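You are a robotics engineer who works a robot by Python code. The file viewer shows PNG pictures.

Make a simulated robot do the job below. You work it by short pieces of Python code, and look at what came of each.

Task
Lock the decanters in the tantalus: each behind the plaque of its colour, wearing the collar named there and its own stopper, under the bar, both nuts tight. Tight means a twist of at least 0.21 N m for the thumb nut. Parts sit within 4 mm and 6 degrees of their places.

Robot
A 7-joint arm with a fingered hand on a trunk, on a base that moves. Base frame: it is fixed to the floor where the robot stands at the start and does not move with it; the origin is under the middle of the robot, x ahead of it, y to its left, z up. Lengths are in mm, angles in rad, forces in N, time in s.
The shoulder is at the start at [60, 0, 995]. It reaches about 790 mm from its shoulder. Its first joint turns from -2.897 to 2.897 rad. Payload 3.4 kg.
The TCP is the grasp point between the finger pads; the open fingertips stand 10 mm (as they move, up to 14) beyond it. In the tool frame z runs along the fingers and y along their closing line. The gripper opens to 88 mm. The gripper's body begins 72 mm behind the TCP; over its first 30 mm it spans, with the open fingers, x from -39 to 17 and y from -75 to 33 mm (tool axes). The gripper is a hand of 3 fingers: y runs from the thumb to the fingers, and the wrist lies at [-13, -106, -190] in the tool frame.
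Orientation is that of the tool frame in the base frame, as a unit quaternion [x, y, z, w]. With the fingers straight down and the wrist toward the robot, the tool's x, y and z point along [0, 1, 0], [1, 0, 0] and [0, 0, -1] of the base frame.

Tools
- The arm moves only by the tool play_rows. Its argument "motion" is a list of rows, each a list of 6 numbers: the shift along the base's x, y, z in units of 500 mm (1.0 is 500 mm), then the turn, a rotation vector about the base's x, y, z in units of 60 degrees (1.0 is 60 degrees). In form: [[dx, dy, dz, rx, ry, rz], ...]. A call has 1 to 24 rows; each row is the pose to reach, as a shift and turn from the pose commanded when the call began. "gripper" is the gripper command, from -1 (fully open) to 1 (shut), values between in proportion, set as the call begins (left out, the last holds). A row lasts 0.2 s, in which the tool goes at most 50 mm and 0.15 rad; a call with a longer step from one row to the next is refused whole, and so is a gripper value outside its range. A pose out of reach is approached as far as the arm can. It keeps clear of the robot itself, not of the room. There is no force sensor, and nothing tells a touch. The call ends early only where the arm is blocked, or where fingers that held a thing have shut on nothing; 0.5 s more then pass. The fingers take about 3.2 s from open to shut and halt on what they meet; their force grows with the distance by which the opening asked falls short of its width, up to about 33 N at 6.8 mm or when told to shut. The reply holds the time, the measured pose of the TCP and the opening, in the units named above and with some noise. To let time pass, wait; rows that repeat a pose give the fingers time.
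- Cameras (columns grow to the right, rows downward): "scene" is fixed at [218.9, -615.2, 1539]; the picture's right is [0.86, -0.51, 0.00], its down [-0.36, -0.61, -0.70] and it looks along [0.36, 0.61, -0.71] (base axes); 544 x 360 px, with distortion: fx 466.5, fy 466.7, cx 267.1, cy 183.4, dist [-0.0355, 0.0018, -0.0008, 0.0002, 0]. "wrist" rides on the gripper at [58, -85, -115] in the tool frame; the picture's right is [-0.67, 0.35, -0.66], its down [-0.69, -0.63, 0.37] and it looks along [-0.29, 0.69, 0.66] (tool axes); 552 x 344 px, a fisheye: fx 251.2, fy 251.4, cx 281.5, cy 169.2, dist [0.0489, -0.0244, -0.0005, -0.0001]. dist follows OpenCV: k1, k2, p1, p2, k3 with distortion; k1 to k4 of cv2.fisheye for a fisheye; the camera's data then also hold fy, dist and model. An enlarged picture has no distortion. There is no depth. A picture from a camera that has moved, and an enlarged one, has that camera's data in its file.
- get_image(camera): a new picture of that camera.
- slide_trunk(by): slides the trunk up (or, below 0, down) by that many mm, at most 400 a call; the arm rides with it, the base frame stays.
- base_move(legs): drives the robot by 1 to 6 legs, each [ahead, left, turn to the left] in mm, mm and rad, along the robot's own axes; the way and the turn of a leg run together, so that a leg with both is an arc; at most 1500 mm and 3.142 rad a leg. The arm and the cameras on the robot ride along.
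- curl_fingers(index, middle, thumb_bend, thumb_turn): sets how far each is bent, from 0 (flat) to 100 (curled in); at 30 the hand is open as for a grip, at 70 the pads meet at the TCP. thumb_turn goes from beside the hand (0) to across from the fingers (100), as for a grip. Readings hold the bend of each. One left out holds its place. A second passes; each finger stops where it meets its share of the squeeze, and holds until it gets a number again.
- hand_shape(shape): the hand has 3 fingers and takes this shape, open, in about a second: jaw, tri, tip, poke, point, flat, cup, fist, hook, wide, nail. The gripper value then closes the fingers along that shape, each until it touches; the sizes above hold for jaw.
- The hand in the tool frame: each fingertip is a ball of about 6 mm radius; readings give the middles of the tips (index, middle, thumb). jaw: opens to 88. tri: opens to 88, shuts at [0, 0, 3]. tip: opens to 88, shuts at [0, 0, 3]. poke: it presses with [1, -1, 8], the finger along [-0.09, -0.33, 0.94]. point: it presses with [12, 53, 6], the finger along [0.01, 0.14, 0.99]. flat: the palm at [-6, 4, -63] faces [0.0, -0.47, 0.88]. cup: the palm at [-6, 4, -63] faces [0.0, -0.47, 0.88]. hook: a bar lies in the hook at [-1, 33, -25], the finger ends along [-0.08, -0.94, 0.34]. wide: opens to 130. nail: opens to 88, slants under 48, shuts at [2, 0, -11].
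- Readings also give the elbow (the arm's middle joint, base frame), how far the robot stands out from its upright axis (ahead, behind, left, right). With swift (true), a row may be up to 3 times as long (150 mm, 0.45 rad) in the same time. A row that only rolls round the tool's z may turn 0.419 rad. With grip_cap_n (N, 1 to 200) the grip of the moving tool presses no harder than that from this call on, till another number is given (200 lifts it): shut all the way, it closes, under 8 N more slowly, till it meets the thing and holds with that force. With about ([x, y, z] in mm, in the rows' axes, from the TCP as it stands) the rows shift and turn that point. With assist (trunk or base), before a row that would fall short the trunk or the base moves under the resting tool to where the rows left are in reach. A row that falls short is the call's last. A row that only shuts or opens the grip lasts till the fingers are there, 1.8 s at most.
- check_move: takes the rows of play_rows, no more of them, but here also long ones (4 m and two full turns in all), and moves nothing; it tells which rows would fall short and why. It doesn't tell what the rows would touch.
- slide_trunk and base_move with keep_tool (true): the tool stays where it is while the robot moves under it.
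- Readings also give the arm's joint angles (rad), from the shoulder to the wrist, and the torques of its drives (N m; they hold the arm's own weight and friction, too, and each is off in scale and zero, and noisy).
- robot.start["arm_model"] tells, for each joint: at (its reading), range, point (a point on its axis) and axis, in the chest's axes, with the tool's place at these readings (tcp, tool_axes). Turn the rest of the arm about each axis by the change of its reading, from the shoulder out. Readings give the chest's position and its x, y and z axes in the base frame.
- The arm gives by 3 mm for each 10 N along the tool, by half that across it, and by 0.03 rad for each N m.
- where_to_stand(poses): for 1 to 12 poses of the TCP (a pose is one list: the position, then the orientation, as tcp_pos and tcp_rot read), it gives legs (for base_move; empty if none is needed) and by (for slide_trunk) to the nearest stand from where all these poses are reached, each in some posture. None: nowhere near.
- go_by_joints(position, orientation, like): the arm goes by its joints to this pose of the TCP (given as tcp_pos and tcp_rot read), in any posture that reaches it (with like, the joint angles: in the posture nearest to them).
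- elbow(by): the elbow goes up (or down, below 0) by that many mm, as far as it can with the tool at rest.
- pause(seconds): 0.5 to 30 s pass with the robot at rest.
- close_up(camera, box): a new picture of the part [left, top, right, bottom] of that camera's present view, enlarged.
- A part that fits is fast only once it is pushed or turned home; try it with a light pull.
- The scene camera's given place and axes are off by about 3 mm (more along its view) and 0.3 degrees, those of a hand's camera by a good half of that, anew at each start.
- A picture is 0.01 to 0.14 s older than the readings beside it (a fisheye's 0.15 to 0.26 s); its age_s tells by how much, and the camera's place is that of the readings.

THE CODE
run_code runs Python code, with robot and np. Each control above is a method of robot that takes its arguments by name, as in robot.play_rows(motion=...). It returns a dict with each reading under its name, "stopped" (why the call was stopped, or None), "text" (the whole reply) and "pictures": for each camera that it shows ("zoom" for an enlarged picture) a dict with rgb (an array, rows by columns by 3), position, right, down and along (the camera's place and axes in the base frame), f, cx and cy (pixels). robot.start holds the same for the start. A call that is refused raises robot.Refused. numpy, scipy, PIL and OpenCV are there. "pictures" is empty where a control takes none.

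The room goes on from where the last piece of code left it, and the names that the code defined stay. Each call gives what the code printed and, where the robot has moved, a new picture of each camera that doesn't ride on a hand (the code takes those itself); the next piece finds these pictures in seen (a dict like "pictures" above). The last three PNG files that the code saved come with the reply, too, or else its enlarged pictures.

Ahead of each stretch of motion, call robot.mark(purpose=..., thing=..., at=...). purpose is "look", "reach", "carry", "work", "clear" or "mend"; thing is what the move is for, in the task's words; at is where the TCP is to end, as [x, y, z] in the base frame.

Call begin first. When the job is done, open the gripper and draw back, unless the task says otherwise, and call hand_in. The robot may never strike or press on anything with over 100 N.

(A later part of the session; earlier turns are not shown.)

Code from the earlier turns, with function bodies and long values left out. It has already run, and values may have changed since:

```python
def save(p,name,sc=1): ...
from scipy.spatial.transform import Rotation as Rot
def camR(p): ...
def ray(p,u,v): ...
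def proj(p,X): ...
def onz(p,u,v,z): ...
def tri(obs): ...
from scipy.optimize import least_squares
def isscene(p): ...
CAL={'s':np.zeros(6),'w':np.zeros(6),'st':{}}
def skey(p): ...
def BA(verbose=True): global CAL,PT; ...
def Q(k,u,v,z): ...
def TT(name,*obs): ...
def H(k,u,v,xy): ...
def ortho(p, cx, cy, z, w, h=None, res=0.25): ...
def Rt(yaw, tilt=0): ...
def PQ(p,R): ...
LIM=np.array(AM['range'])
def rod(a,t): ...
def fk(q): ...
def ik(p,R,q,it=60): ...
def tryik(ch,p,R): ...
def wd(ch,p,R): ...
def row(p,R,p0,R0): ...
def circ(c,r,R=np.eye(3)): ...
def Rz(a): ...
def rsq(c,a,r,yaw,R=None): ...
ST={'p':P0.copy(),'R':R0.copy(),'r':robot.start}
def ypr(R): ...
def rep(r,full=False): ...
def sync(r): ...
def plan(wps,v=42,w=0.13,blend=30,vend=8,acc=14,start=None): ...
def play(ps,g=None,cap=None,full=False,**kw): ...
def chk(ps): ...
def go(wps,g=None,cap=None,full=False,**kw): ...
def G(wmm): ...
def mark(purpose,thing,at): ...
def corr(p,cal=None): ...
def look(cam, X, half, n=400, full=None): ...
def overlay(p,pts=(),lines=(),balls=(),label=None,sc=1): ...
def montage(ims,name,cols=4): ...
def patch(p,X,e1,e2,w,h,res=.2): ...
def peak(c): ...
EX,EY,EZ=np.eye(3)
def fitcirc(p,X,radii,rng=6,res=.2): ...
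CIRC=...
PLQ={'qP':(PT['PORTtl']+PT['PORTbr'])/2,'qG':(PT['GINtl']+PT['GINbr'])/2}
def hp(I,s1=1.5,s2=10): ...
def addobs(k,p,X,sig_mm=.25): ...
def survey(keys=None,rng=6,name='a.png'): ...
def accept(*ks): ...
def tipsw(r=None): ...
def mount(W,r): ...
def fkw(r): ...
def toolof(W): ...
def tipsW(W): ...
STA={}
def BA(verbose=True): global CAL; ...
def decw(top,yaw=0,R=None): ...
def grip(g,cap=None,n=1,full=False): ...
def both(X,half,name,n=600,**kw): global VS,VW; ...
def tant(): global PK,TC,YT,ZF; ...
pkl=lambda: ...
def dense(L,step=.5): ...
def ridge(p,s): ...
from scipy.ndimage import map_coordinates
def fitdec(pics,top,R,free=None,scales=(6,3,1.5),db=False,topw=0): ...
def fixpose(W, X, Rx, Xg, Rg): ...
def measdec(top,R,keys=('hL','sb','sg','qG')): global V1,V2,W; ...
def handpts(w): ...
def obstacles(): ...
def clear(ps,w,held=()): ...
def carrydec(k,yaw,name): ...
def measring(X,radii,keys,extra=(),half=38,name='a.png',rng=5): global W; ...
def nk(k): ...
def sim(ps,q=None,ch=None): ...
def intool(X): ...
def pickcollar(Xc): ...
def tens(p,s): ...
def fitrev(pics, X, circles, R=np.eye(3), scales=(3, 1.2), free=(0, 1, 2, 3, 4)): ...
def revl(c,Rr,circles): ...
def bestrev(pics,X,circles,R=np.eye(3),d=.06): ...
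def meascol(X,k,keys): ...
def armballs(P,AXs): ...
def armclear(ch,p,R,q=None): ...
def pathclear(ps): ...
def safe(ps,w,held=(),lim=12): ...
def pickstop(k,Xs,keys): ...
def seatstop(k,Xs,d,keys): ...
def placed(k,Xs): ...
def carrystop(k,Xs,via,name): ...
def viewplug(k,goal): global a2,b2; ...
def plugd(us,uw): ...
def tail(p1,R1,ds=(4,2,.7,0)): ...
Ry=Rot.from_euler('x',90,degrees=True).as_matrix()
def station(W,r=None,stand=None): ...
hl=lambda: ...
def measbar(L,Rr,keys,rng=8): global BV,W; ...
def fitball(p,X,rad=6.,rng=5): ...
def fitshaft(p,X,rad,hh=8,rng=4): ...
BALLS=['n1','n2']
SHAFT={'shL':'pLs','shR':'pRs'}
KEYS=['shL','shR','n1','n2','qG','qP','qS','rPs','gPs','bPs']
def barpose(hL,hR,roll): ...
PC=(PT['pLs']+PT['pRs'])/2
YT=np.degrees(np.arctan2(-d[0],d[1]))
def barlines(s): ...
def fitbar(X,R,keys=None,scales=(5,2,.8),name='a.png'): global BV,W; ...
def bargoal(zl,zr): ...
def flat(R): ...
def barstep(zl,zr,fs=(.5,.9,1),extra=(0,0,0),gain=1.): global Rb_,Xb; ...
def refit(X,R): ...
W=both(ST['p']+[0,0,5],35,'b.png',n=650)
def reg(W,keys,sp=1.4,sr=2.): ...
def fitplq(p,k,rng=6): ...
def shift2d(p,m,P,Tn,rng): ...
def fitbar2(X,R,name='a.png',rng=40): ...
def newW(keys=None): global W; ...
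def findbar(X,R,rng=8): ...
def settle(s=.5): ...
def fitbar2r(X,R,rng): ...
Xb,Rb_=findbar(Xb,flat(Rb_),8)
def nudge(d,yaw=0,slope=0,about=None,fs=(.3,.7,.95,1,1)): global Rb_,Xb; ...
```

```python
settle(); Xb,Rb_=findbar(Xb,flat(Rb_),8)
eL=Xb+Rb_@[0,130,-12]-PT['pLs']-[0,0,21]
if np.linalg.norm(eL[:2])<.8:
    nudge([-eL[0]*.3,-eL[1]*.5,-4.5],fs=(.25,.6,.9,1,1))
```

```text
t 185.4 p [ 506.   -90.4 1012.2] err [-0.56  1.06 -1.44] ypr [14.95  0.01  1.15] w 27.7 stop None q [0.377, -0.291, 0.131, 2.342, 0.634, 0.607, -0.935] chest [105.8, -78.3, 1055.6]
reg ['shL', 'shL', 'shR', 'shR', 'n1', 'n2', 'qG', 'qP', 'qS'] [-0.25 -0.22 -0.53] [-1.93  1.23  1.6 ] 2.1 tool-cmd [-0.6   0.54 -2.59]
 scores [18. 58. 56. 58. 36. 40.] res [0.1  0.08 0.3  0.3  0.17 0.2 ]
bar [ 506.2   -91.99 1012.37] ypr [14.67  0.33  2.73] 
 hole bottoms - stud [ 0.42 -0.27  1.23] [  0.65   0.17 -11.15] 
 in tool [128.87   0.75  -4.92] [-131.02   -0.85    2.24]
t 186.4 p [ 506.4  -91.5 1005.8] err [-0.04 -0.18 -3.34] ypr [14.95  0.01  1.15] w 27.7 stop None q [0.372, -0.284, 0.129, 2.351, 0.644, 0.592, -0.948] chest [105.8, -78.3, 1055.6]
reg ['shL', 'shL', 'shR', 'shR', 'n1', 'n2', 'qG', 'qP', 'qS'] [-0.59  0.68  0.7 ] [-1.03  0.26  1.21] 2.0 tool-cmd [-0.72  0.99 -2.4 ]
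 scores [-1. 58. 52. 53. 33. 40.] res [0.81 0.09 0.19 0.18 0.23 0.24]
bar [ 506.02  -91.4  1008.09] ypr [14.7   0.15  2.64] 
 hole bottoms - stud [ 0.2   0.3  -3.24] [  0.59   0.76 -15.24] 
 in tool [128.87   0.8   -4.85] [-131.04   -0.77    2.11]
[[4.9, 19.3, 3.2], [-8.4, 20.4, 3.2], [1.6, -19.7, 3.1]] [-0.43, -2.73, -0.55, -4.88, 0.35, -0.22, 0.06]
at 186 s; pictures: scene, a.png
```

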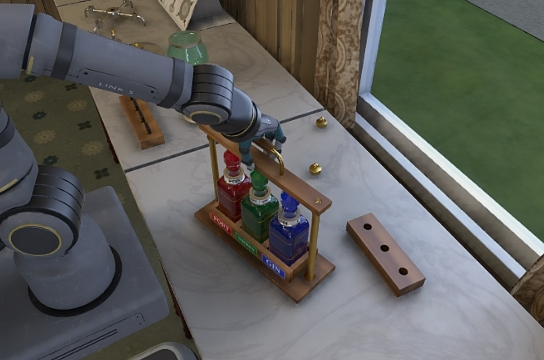

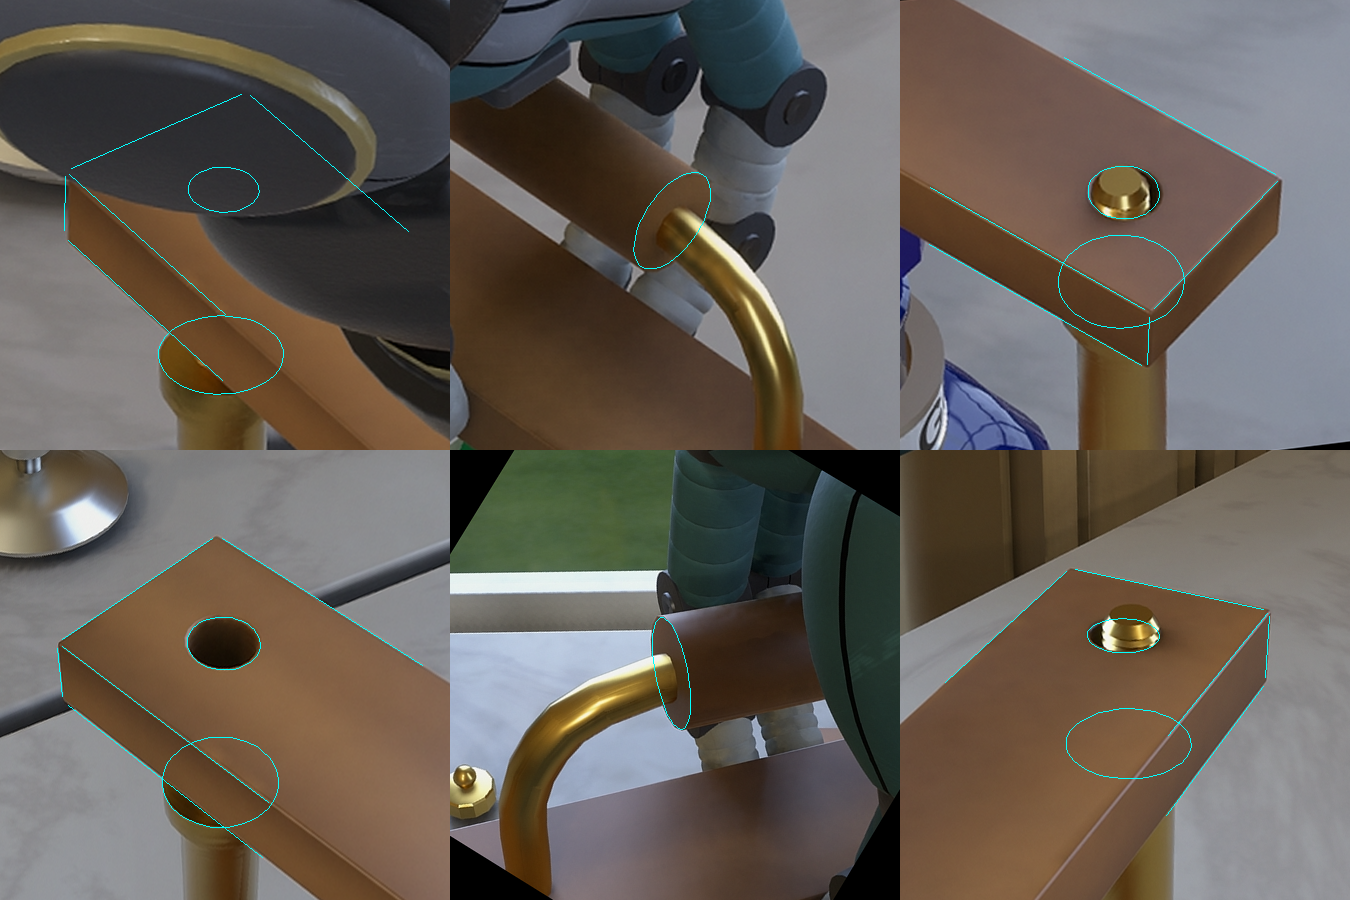

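```python
nudge([-.3,-.1,-12],slope=-2.4,fs=(.12,.32,.55,.78,.94,1))
```

```text
t 187.9 p [505.8 -92.6 995.4] err [-0.35 -1.12 -1.69] ypr [14.95  0.13 -0.96] w 27.7 stop None q [0.363, -0.283, 0.141, 2.386, 0.637, 0.529, -0.958] chest [105.9, -78.3, 1055.6]
reg ['shL', 'shL', 'shR', 'shR', 'n1', 'n2', 'qG', 'qP', 'qS'] [-0.5   0.82  0.42] [-1.62  1.09  1.87] 2.6 tool-cmd [-0.87 -0.24 -1.35]
 scores [-1. 49. 46. 48. 32. -1.] res [1.1  0.02 0.35 0.35 0.07 0.74]
bar [505.36 -92.55 997.25] ypr [14.78 -1.03  0.42] 
 hole bottoms - stud [ -0.36  -1.16 -19.14] [  0.54  -0.84 -21.05] 
 in tool [129.11   0.38  -4.69] [-130.81   -0.69    1.7 ]
[[4.9, 19.3, 3.2], [-8.4, 20.4, 3.2], [1.6, -19.7, 3.1]] [-0.63, -3.22, -0.08, -4.17, 0.25, -0.14, 0.11]
at 188 s; pictures: scene, a.png
```

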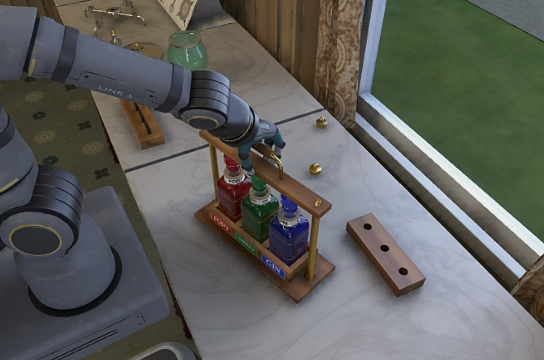

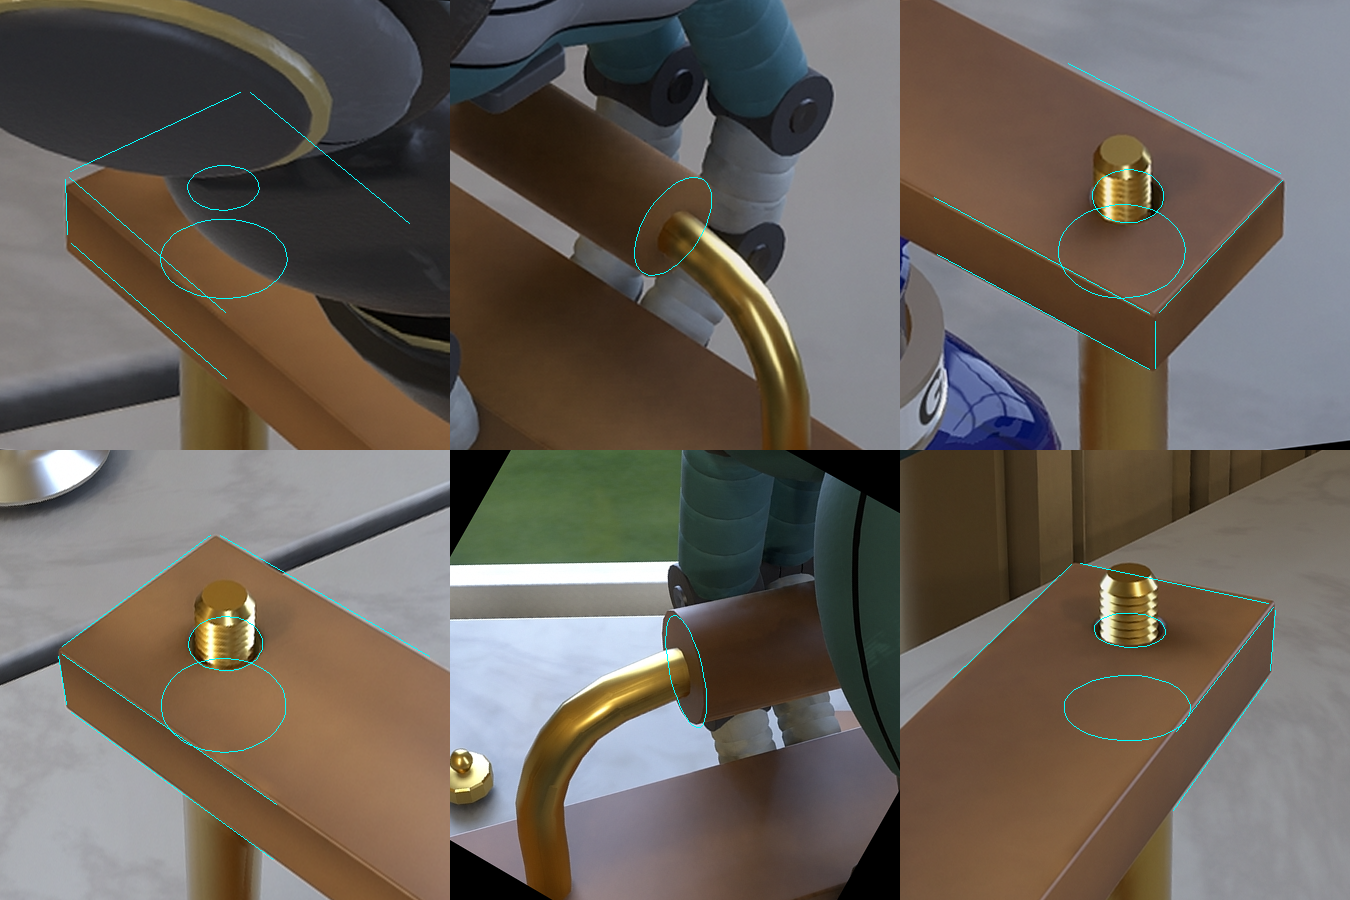

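```python
mark('clear','bar',ST['p']+[0,0,75]); grip(G(50))
for ch in ([105.8,-78,1055],[165,-85,1055],[165,-85,1030]):
  for k in ('pLs','pRs'):
    p=PT[k]+[0,0,26]; ch=np.array(ch); az=np.degrees(np.arctan2(p[1]-ch[1],p[0]-ch[0]-61)); q,e,_=tryik(ch,p,Rt(az)); out=[]
    for sg in (1,-1):
        qq=q.copy();a=az
        while abs(a-az)<200:
            q2,e,_=ik(p-ch,Rt(a+5*sg),qq,30)
            if e>1 or np.min(np.minimum(q2-LIM[:,0],LIM[:,1]-q2))<.08: break
            qq=q2;a+=5*sg
        out.append((round(a),qq))
    print(ch,k,round(az),q,out)
tgt=np.r_[PT['n1'][:2],825]
ps=plan([(ST['p']+[0,0,88],Rt(15)),([630,-30,1075],Rt(20)),(np.r_[tgt[:2],930],Rt(25)),(tgt,None)],blend=[22,70,50],v=38,acc=12,vend=5);safe(ps+[(tgt-[0,0,33],Rt(25))],50)
print(wd([165,-85,1055],np.r_[PT['n2'][:2],792],Rt(15)),wd([165,-85,1030],np.r_[PT['n2'][:2],792],Rt(15)),wd([175,-80,1055],np.r_[PT['n2'][:2],792],Rt(15)))
```

```text
t 189.3 p [505.9 -92.5 995.3] err [-0.25 -1.02 -1.79] ypr [14.95  0.13 -0.96] w 49.8 stop None q [0.363, -0.281, 0.141, 2.386, 0.639, 0.529, -0.958] chest [105.7, -78.3, 1055.6]
[ 105.8  -78.  1055. ] pLs 20 [-0.27 -0.41  0.02  2.44  0.1   0.47 -0.14] [(195, array([ 0.51,  0.78,  1.29,  1.55, -0.4 ,  1.92, -2.53])), (-145, array([ 1.78, -0.83,  1.78,  1.59,  0.4 ,  1.9 ,  2.41]))]
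[ 105.8  -78.  1055. ] pRs -21 [ 0.37 -0.13 -0.03  2.19  0.05  0.43 -0.08] [(129, array([ 0.98,  0.87,  1.  ,  1.15, -0.24,  1.91, -2.31])), (-171, array([-0.37,  0.85, -1.04,  1.22,  0.26,  1.91,  2.33]))]
[ 165  -85 1055] pLs 26 [-0.33 -0.66  0.03  2.57  0.13  0.56 -0.18] [(26, array([-0.33, -0.66,  0.03,  2.57,  0.13,  0.56, -0.18])), (26, array([-0.33, -0.66,  0.03,  2.57,  0.13,  0.56, -0.18]))]
[ 165  -85 1055] pRs -23 [ 0.4  -0.36 -0.05  2.4   0.03  0.45 -0.07] [(147, array([ 1.22,  0.79,  1.23,  1.48, -0.37,  1.92, -2.49])), (-188, array([-0.52,  0.78, -1.25,  1.51,  0.36,  1.91,  2.47]))]
[ 165  -85 1030] pLs 26 [-0.33 -0.69  0.03  2.54  0.12  0.65 -0.16] [(26, array([-0.33, -0.69,  0.03,  2.54,  0.12,  0.65, -0.16])), (26, array([-0.33, -0.69,  0.03,  2.54,  0.12,  0.65, -0.16]))]
[ 165  -85 1030] pRs -23 [ 0.4  -0.39 -0.04  2.34  0.02  0.54 -0.06] [(137, array([ 1.25,  0.74,  1.23,  1.44, -0.26,  1.92, -2.37])), (-178, array([-0.57,  0.7 , -1.24,  1.5 ,  0.23,  1.89,  2.37]))]
17 every row is in reach {'gPstop': (13, 0), 'table': 2} arm [ 93. 127.]
553.7868018841353 551.0270233310328 542.7389933997582
at 189 s; pictures: scene
```

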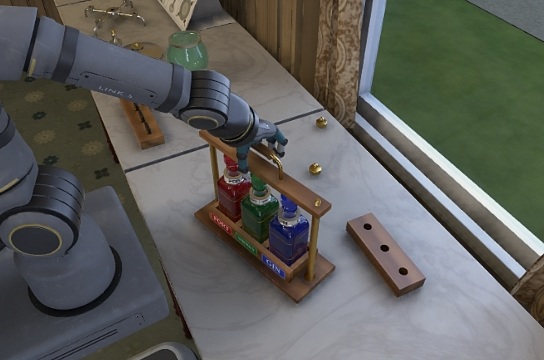

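```python
eB=Rz(YT)@EY
OBP=[(PC+eB*s+[0,0,51],8) for s in (-28,-14,0,14,28)]+[(PC+eB*s+[0,0,45],5) for s in (-42,42)]+[(PC+eB*s+[0,0,25],5) for s in (-48,48)]+[(PC+eB*s+Rz(YT)@[x,0,6],6) for s in np.arange(-140,141,20) for x in (-10,10)]+[(PT[k]+[0,0,19],4) for k in ('pLs','pRs')]
def fullclear(ps,w,ch=None,q=None,held=(),fing=True):
    q=np.array(ST['r']['joint angles'] if q is None else q); ch=np.array(ST['r']['chest position'] if ch is None else ch); O_=np.array([o[0] for o in OBP]);Rr=np.array([o[1] for o in OBP]); m=[]
    S=np.r_[handpts(w)[(0 if fing else -8):],np.array(held).reshape(-1,4)]
    for p,R in ps:
        q,e,P=ik(p-ch,R,q,16); _,_,P,AXs=fk(q); B=armballs(P+ch,AXs)
        f=lambda C,r:(np.linalg.norm(C[:,None]-O_,axis=2)-Rr-r[:,None]).min()
        m.append([f(np.array([b[0] for b in B]),np.array([b[1] for b in B])),f(p+S[:,:3]@R.T,S[:,3])])
    return np.array(m).round()
for yw in (25,0,-25,-45):
    ps=plan([(ST['p']+[0,0,88],Rt(15)),([630,-20,1078],Rt(yw/2+7)),(np.r_[tgt[:2],930],Rt(yw)),(tgt-[0,0,33],None)],blend=[22,70,50],v=38,acc=12,vend=5);m=fullclear(ps,50);print(yw,m.T)
```

```text
25 [[ 75.  95. 127. 136. 130. 130. 127. 121. 113. 111. 102.  84.  61.  40.  24.  16.  14.]
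 [ 12.  15.  26.  31.  40.  64.  87. 100. 108. 104.  99.  88.  78.  73.  67.  67.  67.]]
0 [[ 75.  95. 127. 136. 131. 129. 126. 119. 112. 110. 106.  90.  70.  52.  43.  36.  35.]
 [ 12.  15.  26.  31.  40.  64.  88. 103. 106. 104. 101.  92.  83.  70.  64.  63.  63.]]
-25 [[ 75.  95. 127. 136. 130. 129. 127. 122. 117. 118. 122. 105.  85.  67.  55.  47.  45.]
 [ 12.  15.  26.  31.  40.  65.  92. 109. 110. 114. 119. 116. 100.  85.  80.  79.  79.]]
-45 [[ 75.  96. 129. 136. 131. 130. 129. 128. 126. 130. 131. 112.  92.  73.  59.  51.  49.]
 [ 12.  15.  27.  30.  40.  63.  90. 113. 117. 122. 134. 133. 123. 110. 105. 105. 105.]]
at 189 s; pictures: none, as the robot has not moved
```

```python
yw=4; tgt=np.r_[PT['n1'][:2],823]+Rz(yw)@[.7,2,0]
ps=plan([(ST['p']+[0,0,90],Rt(15)),([630,-20,1080],Rt(9)),(np.r_[tgt[:2],930],Rt(yw)),(tgt+[0,0,5],None)],blend=[22,70,50],v=38,acc=12,vend=6)+tail(tgt,Rt(yw),(1,0));safe(ps,50);print(fullclear(ps,50).min(0))
mark('reach','nut',tgt-[0,0,31]); play(ps)
def measnut(X,keys,name='a.png',R=np.eye(3),extra=()):
    global VS,VW
    newW(keys); VS=look('scene',X-[0,0,12],32,600);VW=look('wrist',X-[0,0,12],32,600,W);ob=[];sc=[]
    for p in (VS,VW):
        Y,s=fitball(p,X,5.95,4);ob.append((corr(p),*proj(corr(p),Y)[0]));sc.append(round(s))
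    X,res=tri(ob);print('ball',X,res,sc,'in tool',intool(X))
    montage([overlay(p,balls=[(X,5.95)],lines=[circ(X-8.7*R[:,2],14.3,R),circ(X-17*R[:,2],14.3,R)]+list(extra)) for p in (VS,VW)],name);return X
Xn=measnut(PT['n1'],['n1','n2'])
# the bar as it lies, from the scene camera
ims=[]
for s,k in ((1,'pLs'),(-1,'pRs')):
    p=look('scene',PT[k]+[0,0,8],30,500);Xq,Rq=PC+[0,0,12],Rz(YT)
    ims.append(overlay(p,lines=[Xq+L@Rq.T for L in barlines(s)]+[circ(PT[k]+[0,0,21],3)]))
montage(ims,'b.png')
```

```text
18 every row is in reach {'gPstop': (13, 0), 'table': 32} arm [ 73. 144.]
[44. 12.]
t 193.8 p [718.2  25.2 821.1] err [ 0.02 -1.09 -1.9 ] ypr [3.97 0.32 0.01] w 50.6 stop None q [-0.162, 0.817, 0.028, 1.548, -0.546, 0.161, 0.618] chest [105.0, -78.0, 1054.5]
reg ['n1', 'n2'] [ 0.58  0.34 -0.35] [-1.48  1.02  2.27] 0.7 tool-cmd [ 0.12 -0.84 -2.53]
ball [717.69  24.15 802.33] [0.0, 0.0] [48, 48] in tool [-1.27 -0.64 18.14]
at 194 s; pictures: scene, a.png, b.png
```

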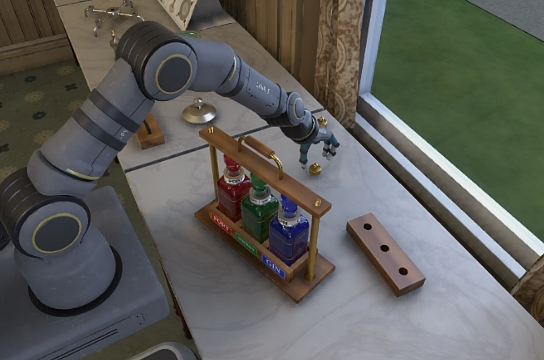

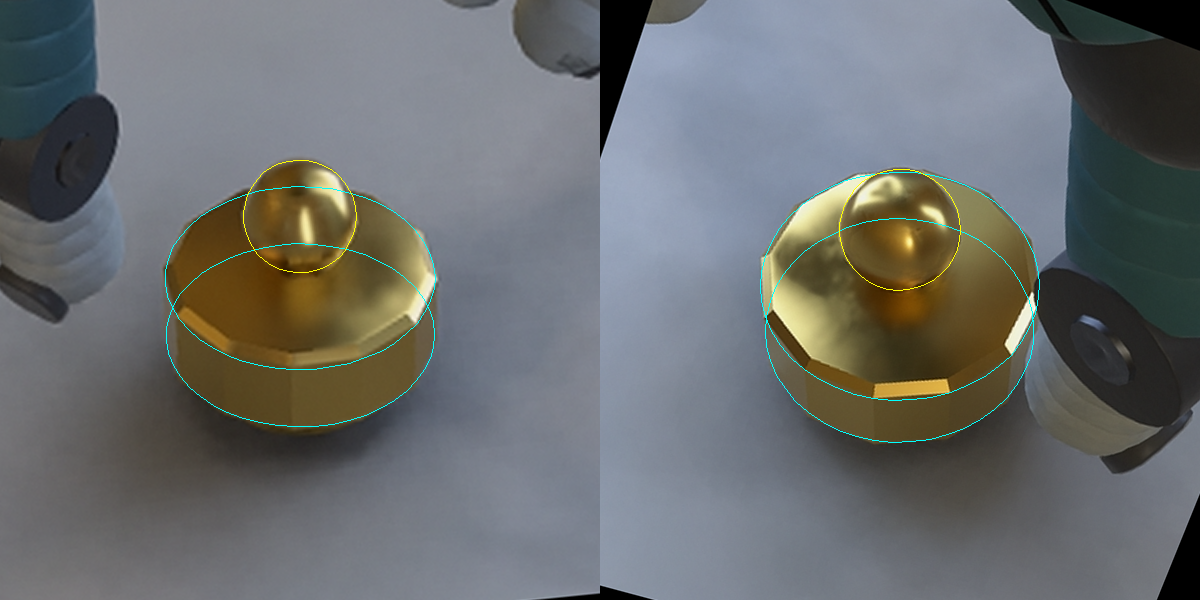

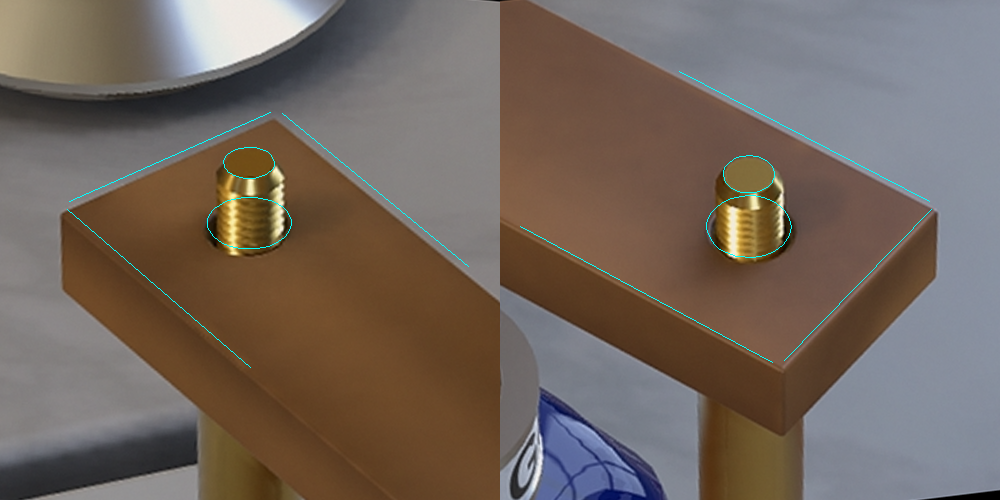

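```python
def picknut(Xn,keys):
    tgt=ST['p']+ST['R']@(intool(Xn)-[-1.8,-.6,-10.6])
    play(plan([(tgt,None)],v=14,acc=8,vend=1.5))
    Xn=measnut(Xn,keys,name='b.png'); d=intool(Xn)
    if not(-3.2<d[0]<-.3 and abs(d[1]+.6)<2 and -11.8<d[2]<-9.5): raise RuntimeError('off')
    r=grip(1,cap=9);print(r['fingertips'])
    return measnut(Xn,keys[1:] or ['none'])
Xn=picknut(Xn,['n1','n2'])
```

```text
t 195.0 p [717.4  24.6 793.4] err [-0.71 -2.22 -0.86] ypr [ 3.97  0.41 -0.07] w 50.6 stop None q [-0.206, 0.89, -0.028, 1.525, -0.543, 0.105, 0.648] chest [105.0, -77.9, 1054.5]
reg ['n1', 'n2'] [0.19 0.44 0.1 ] [-0.38  0.32  1.12] 0.2 tool-cmd [ 0.29 -1.28 -1.15]
ball [717.73  24.23 802.24] [0.0, 0.0] [49, 52] in tool [-1.26 -0.79 -9.13]
Traceback (most recent call last):
  File "code106", line 9, in <module>
    Xn=picknut(Xn,['n1','n2'])
  File "code106", line 6, in picknut
    if not(-3.2<d[0]<-.3 and abs(d[1]+.6)<2 and -11.8<d[2]<-9.5): raise RuntimeError('off')
                                                                  ^^^^^^^^^^^^^^^^^^^^^^^^^
RuntimeError: off
at 195 s; pictures: scene, b.png
```

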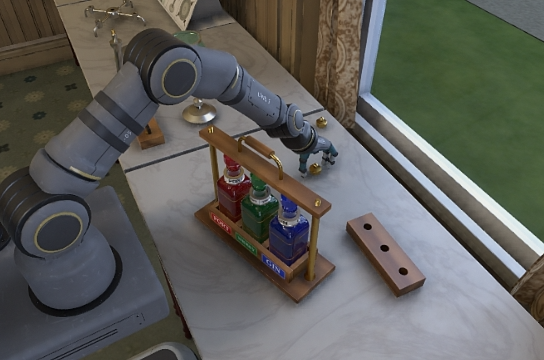

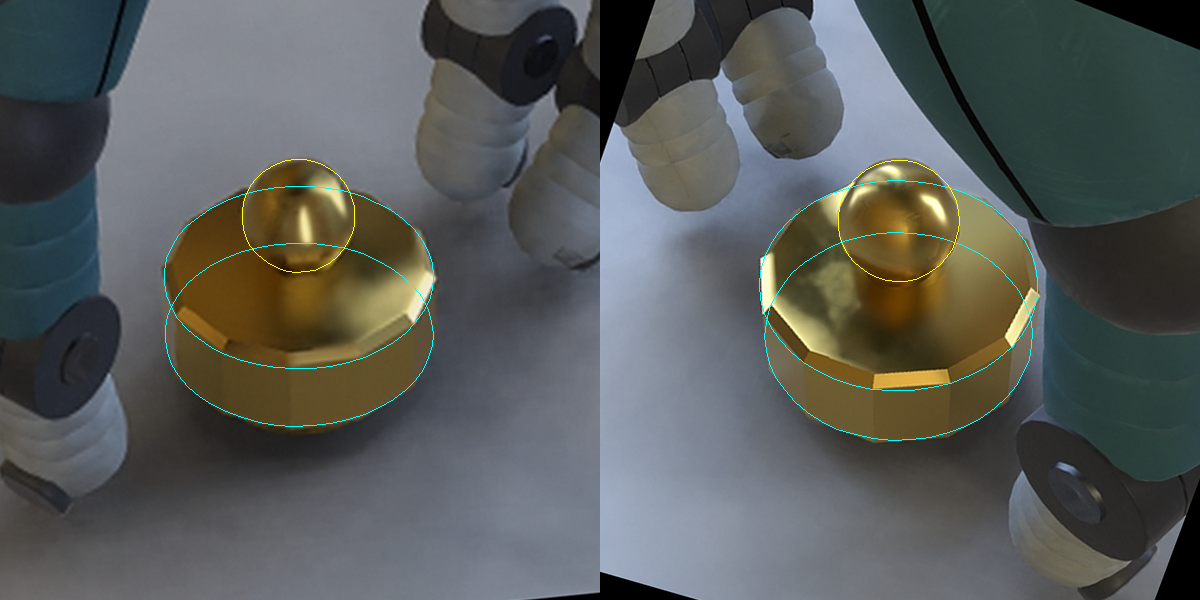

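```python
p1=ST['p']+[0,.4,-1.3]
r=play([(p1,ST['R'])],g=G(38)); r=grip(1,cap=9);print(r['fingertips'])
BALLS.remove('n1')
Xn=measnut(Xn,['n2'])
```

```text
t 195.7 p [717.1  25.3 790.3] err [-1.01 -1.92 -2.66] ypr [ 3.97  0.25 -0.07] w 39.0 stop None q [-0.208, 0.892, -0.031, 1.527, -0.541, 0.101, 0.649] chest [105.0, -78.0, 1054.5]
t 197.2 p [717.3  25.4 790.1] err [-0.81 -1.82 -2.86] ypr [ 3.97  0.25 -0.07] w 20.7 stop None q [-0.209, 0.892, -0.031, 1.525, -0.541, 0.101, 0.649] chest [105.0, -78.0, 1054.5]
[[5.3, 16.4, 4.5], [-10.0, 16.4, 3.8], [-0.1, -17.9, 2.5]]
reg ['n2'] [-0.35  0.08 -0.62] [-0.2   0.69  0.18] 0.2 tool-cmd [-0.6  -1.06 -2.69]
ball [718.46  23.94 802.21] [0.1, 0.1] [46, 46] in tool [ -2.26   0.79 -11.95]
at 197 s; pictures: scene, a.png
```

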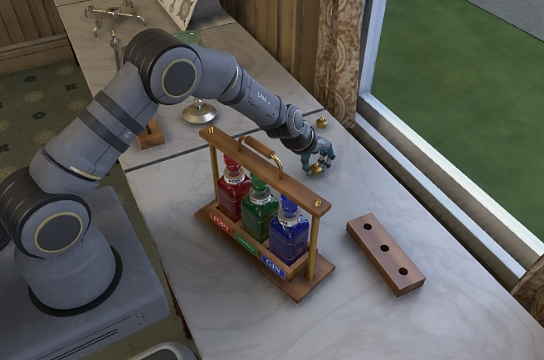

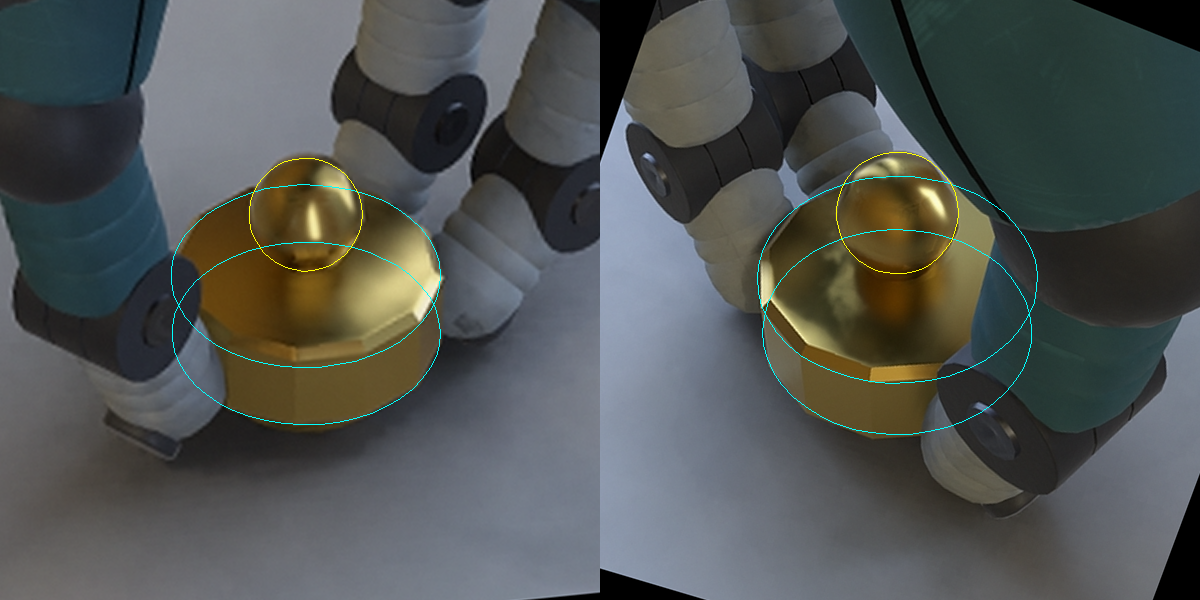

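```python
for k in ('pL','pR'):
    CIRC[k]=[3.05]; X=PT[k+'s']+[0,0,21]; v=look('scene',X,15,400); Y,s=fitcirc(v,X,[3.05],2,res=.1); print(k,Y-X,s); PT[k]=X
KEYS=['shL','shR','n2','qG','qP','qS','pL','pR']
R1=Rt(120); goal=PT['pL']+[0,0,22+6]; tn=intool(Xn); p1=goal-R1@tn+[.5,0,2]; p0=ST['p']
ps=plan([(p0+[0,0,140],Rt(15)),([600,50,1065],Rt(65)),(p1+[0,0,38],R1),(p1+[0,0,6],None)],blend=[70,70,28],v=36,acc=10,vend=6)+tail(p1,R1,(2.5,.6,0))
print(len(ps),chk(ps),fullclear(ps,21,held=[[-2,0,0,17]]).T)
turn=[(p1-[0,0,12],Rt(a)) for a in np.arange(110,-131,-15)]
print(robot.check_move(motion=[row(*x,ST['p'],ST['R']) for x in ps[3::4][-6:]+turn])['text'])
```

```text
pL [-0.    0.02  0.  ] 2.7734627723693848
pR [-0.08 -0.08  0.  ] 3.4772074222564697
24 every row is in reach [[ 36.  41.  51.  68.  86. 103. 112. 113. 117. 122. 126. 128. 129. 128. 126. 123. 120. 117. 107.  93.  88.  84.  83.  82.]
 [ 63.  65.  74.  79.  87.  98. 103.  98.  99. 102. 105. 102.  92.  81.  70.  58.  47.  38.  26.  11.   5.   2.  -0.  -1.]]
every row is in reach
fingertips at the last pose, as now bent (base frame): [[464.0, 16.0, 1006.0], [452.0, 25.0, 1006.0], [483.0, 46.0, 1008.0]]
at 197 s; pictures: scene, 1723_zoom.png, 1724_zoom.png
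```

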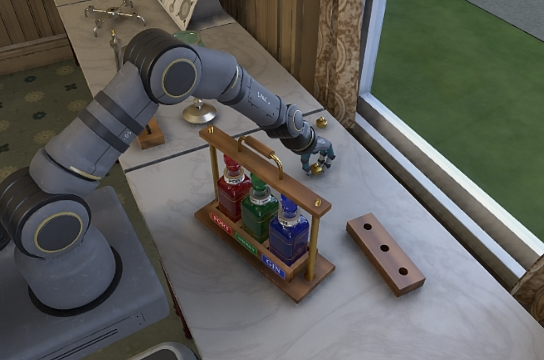

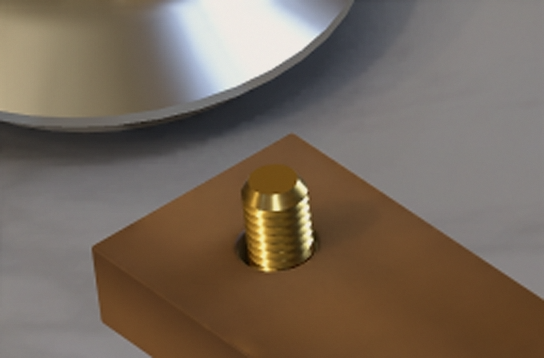

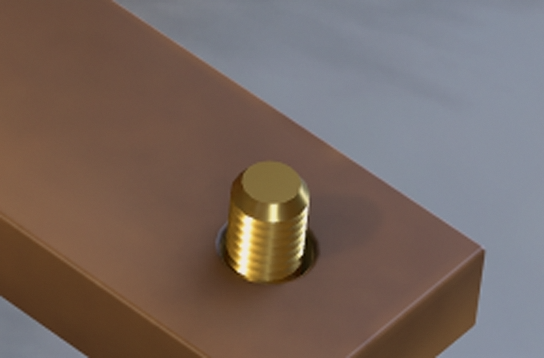

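```python
mark('carry','nut',p1-[0,0,10]); play(ps); print(ST['r']['fingertips'])
Xn=measnut(goal,KEYS,extra=[circ(PT['pL'],3.05)]);print(Xn-PT['pL']);save(W,'w.png',2)
```

```text
t 202.3 p [ 470.7   30.2 1021.8] err [-0.95 -2.42 -1.59] ypr [119.8    0.25  -0.05] w 21.5 stop None q [1.112, 0.887, 1.667, 1.848, -0.248, 1.361, -1.457] chest [104.7, -78.4, 1054.7]
[[5.5, 15.0, 3.4], [-8.9, 16.3, 3.4], [-0.3, -19.6, 1.6]]
reg [] [0. 0. 0.] [0. 0. 0.] 0.0 tool-cmd [-0.74 -1.56 -1.7 ]
ball [ 471.24   18.46 1048.09] [0.9, 0.9] [-1, 54] in tool [  5.97 -11.15 -26.39]
[ -1.48 -15.98  42.76]
at 202 s; pictures: scene, a.png, w.png
```

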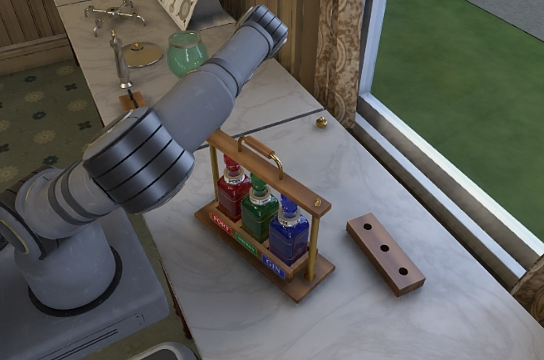

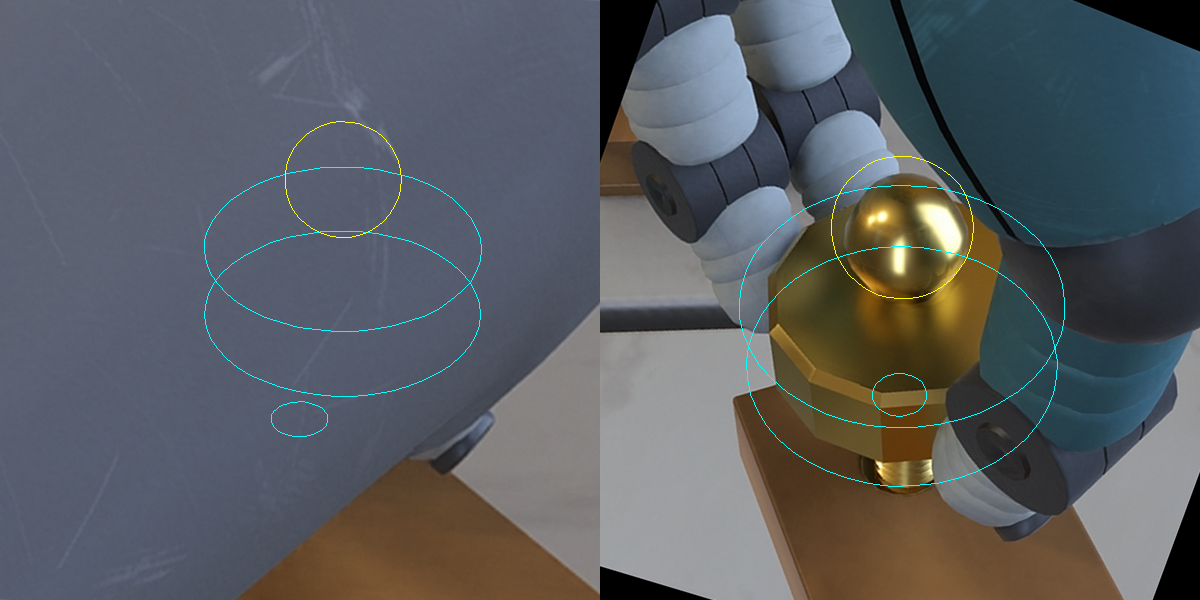

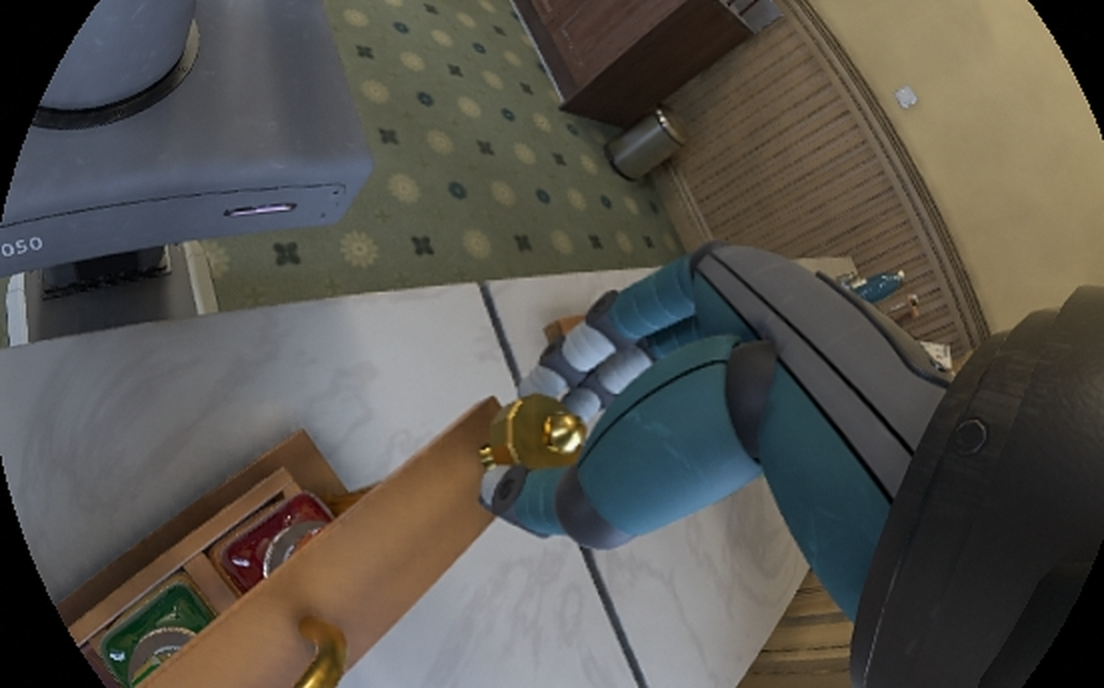

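```python
print(ST['r']['elbow'])
mark('look','nut',ST['p'])
r=robot.elbow(by=110); rep(r); print(r['elbow'],r['text'].split('joints allow')[-1][:80])
Xn=measnut(goal,KEYS,extra=[circ(PT['pL'],3.05)]);print(Xn-PT['pL'])
```

```text
[285.6, -241.6, 1226.9]
t 204.1 p [ 469.5   33.5 1021.2] err [-2.15  0.88 -2.19] ypr [119.66   0.28  -0.16] w 21.5 stop None q [0.578, 0.183, 0.707, 1.85, 0.475, 1.431, -2.091] chest [104.6, -78.0, 1054.7]
[240.1, -100.1, 1309.1] time: 204.1
tcp_pos: [469.5, 33.5, 1021.2]
tcp_rot: [-0.256, 0.967, -0.002, 0.00
reg [] [0. 0. 0.] [0. 0. 0.] 0.0 tool-cmd [-1.9   0.57 -1.95]
ball [ 472.21   33.51 1033.73] [0.0, 0.0] [42, 52] in tool [ -2.31  -0.99 -12.29]
[-0.51 -0.93 28.39]
at 204 s; pictures: scene, a.png
```

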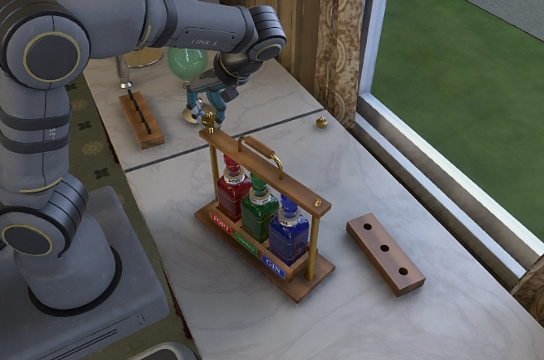

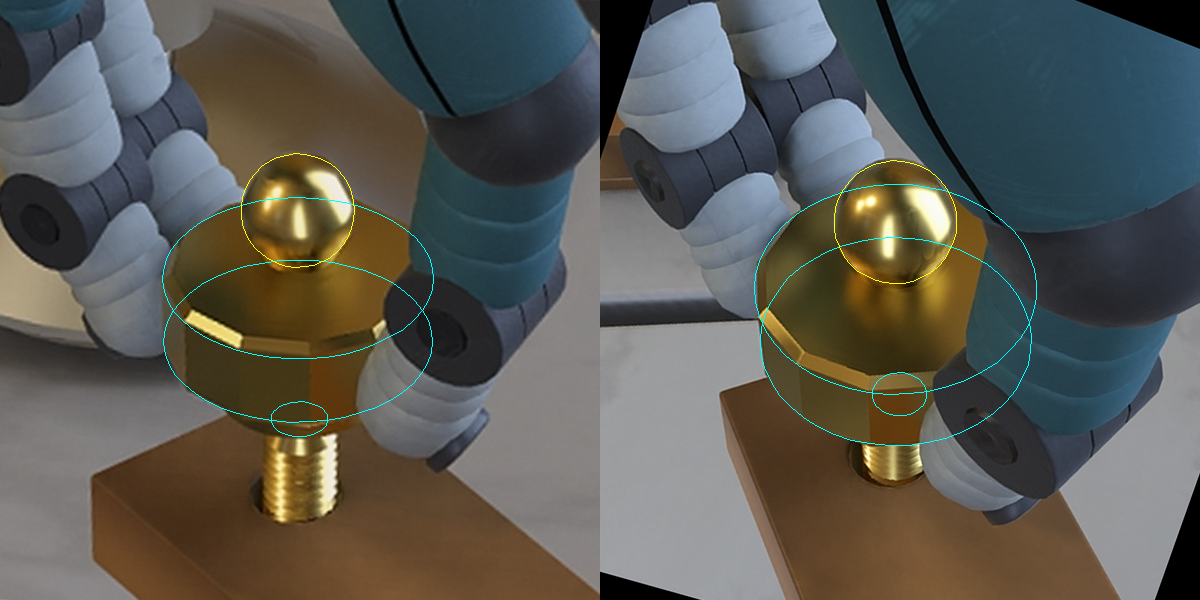

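```python
def mk(Ls,step=.5):
    P=[dense(L,step) for L in Ls];return np.vstack(P),np.vstack([np.gradient(q,axis=0) for q in P])
def endlines(s): 
    return [np.array([[-15.9,s*100,0],[-15.9,s*145,0]]),np.array([[15.9,s*100,0],[15.9,s*145,0]]),np.array([[-15,s*146,0],[15,s*146,0]]),np.array([[-15,s*146,0],[15,s*146,0]]),circ([0,s*130,0],5.0)]
BF={'eL':(endlines(1),np.array([0,130,0])),'eR':(endlines(-1),np.array([0,-130,0])),'wL':([circ([0,28,39],7.8,Ry)],np.array([0,28,39])),'wR':([circ([0,-28,39],7.8,Ry)],np.array([0,-28,39]))}
XB,RB=PC+[-.2,-.7,11.9],Rz(YT)
def barobs(k,cam,rng=25):
    Ls,a=BF[k];P,Tn=mk(Ls);p=look(cam,XB+RB@a,32,450,W if cam=='wrist' else None)
    if p is None: return None
    q=corr(p);dx,dy,s=shift2d(q,tens(q,1.2),XB+P@RB.T,Tn@RB.T,rng);return p,proj(q,XB+RB@a)[0]+[dx,dy],s
pts={}
for k in ('eL','eR','wR'):
    p,uv,s=barobs(k,'scene');X=XB+RB@BF[k][1];pts[k]=onz(corr(p),*uv,X[2]);print(k,pts[k]-X,s)
XB,RB=barpose(pts['eL'],pts['eR'],0)
def reg1(W,keys,sp=1.4,sr=2.):
    ob=[];key=skey(W)
    for k in keys:
        try:
            if k in BF:
                X0=XB+RB@BF[k][1]
                if k[0]=='w' and (W['position']-X0)@RB[:,1]*np.sign(BF[k][1][1])<3: continue
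                o=barobs(k,'wrist')
                if o and o[2]>22: ob.append((k,o[0],X0,o[1],np.ones(2)*1.5))
                continue
            if k in SHAFT:
                for dz in (34,110):
                    X0=PT[SHAFT[k]]-[0,0,dz];p=look('wrist',X0,20,300,W)
                    if p is None: continue
                    c,e,s=fitshaft(p,X0,6.4)
                    if s>4.8 and abs(c)<3.8: ob.append((k,p,X0,proj(corr(p),X0+c*e)[0],np.array([1,0])))
                continue
            if k not in CIRC and k not in PLQ and k not in BALLS: continue
            if k in PLQ and (PT[k]-W['position'])@(Rz(YT)@EX)<25: continue
            p=look('wrist',PT[k],42 if k in PLQ else 22,300,W)
        except robot.Refused: continue
        if p is None: continue
        X,s=fitplq(p,k,6) if k in PLQ else fitball(p,PT[k]) if k in BALLS else fitcirc(p,PT[k],CIRC[k],5)
        if s>(.8 if k in PLQ else 35 if k in BALLS else 2.3): ob.append((k,p,PT[k],proj(corr(p),X)[0],np.ones(2)))
    def res(x):
        cal=dict(CAL,st={key:x}); r=[(x-STA[key][0])/np.array([sp]*3+[sr]*3)]
        for k,p,X,uv,wt in ob: r.append(wt*(proj(corr(p,cal),X)[0]-uv)*np.linalg.norm(X-p['position'])/p['f']/.25)
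        return np.concatenate(r)
    s=least_squares(res,STA[key][0],loss='soft_l1'); CAL['st'][key]=s.x; d=s.x-STA[key][0]; Rb=camR(W)
    print('reg',[o[0] for o in ob],Rb.T@d[:3],Rb.T@d[3:],round(s.cost,1),'tool-cmd',toolof(W)[0]-ST['p'])
KL=['shL','shR','n2','qG','qP','qS','pR','eL','eR','wL','wR']
Xn=measnut(Xn,KL,extra=[circ(PT['pL'],3.05)]+[XB+L@RB.T for L in endlines(1)]);print(Xn-PT['pL'])
o=barobs('wL','wrist');print(o and o[1:])
if o: montage([overlay(o[0],lines=[XB+BF['wL'][0][0]@RB.T])],'b.png')
```

```text
eL [-0.7  -0.55  0.  ] 31.10039371316463
eR [-0.38 -0.11  0.  ] 56.32299439491929
wR [-0.3  -0.06  0.  ] 36.50934194505038
reg ['eL', 'wL'] [ 0.58  0.27 -0.02] [-0.17 -0.2   0.37] 0.1 tool-cmd [-1.34  0.83 -1.99]
ball [ 472.8    35.04 1032.41] [0.0, 0.0] [43, 53] in tool [ -2.97   0.11 -11.01]
[ 0.09  0.61 27.07]
(array([224.69, 224.28]), 32.569512947953605)
at 204 s; pictures: a.png, b.png
```

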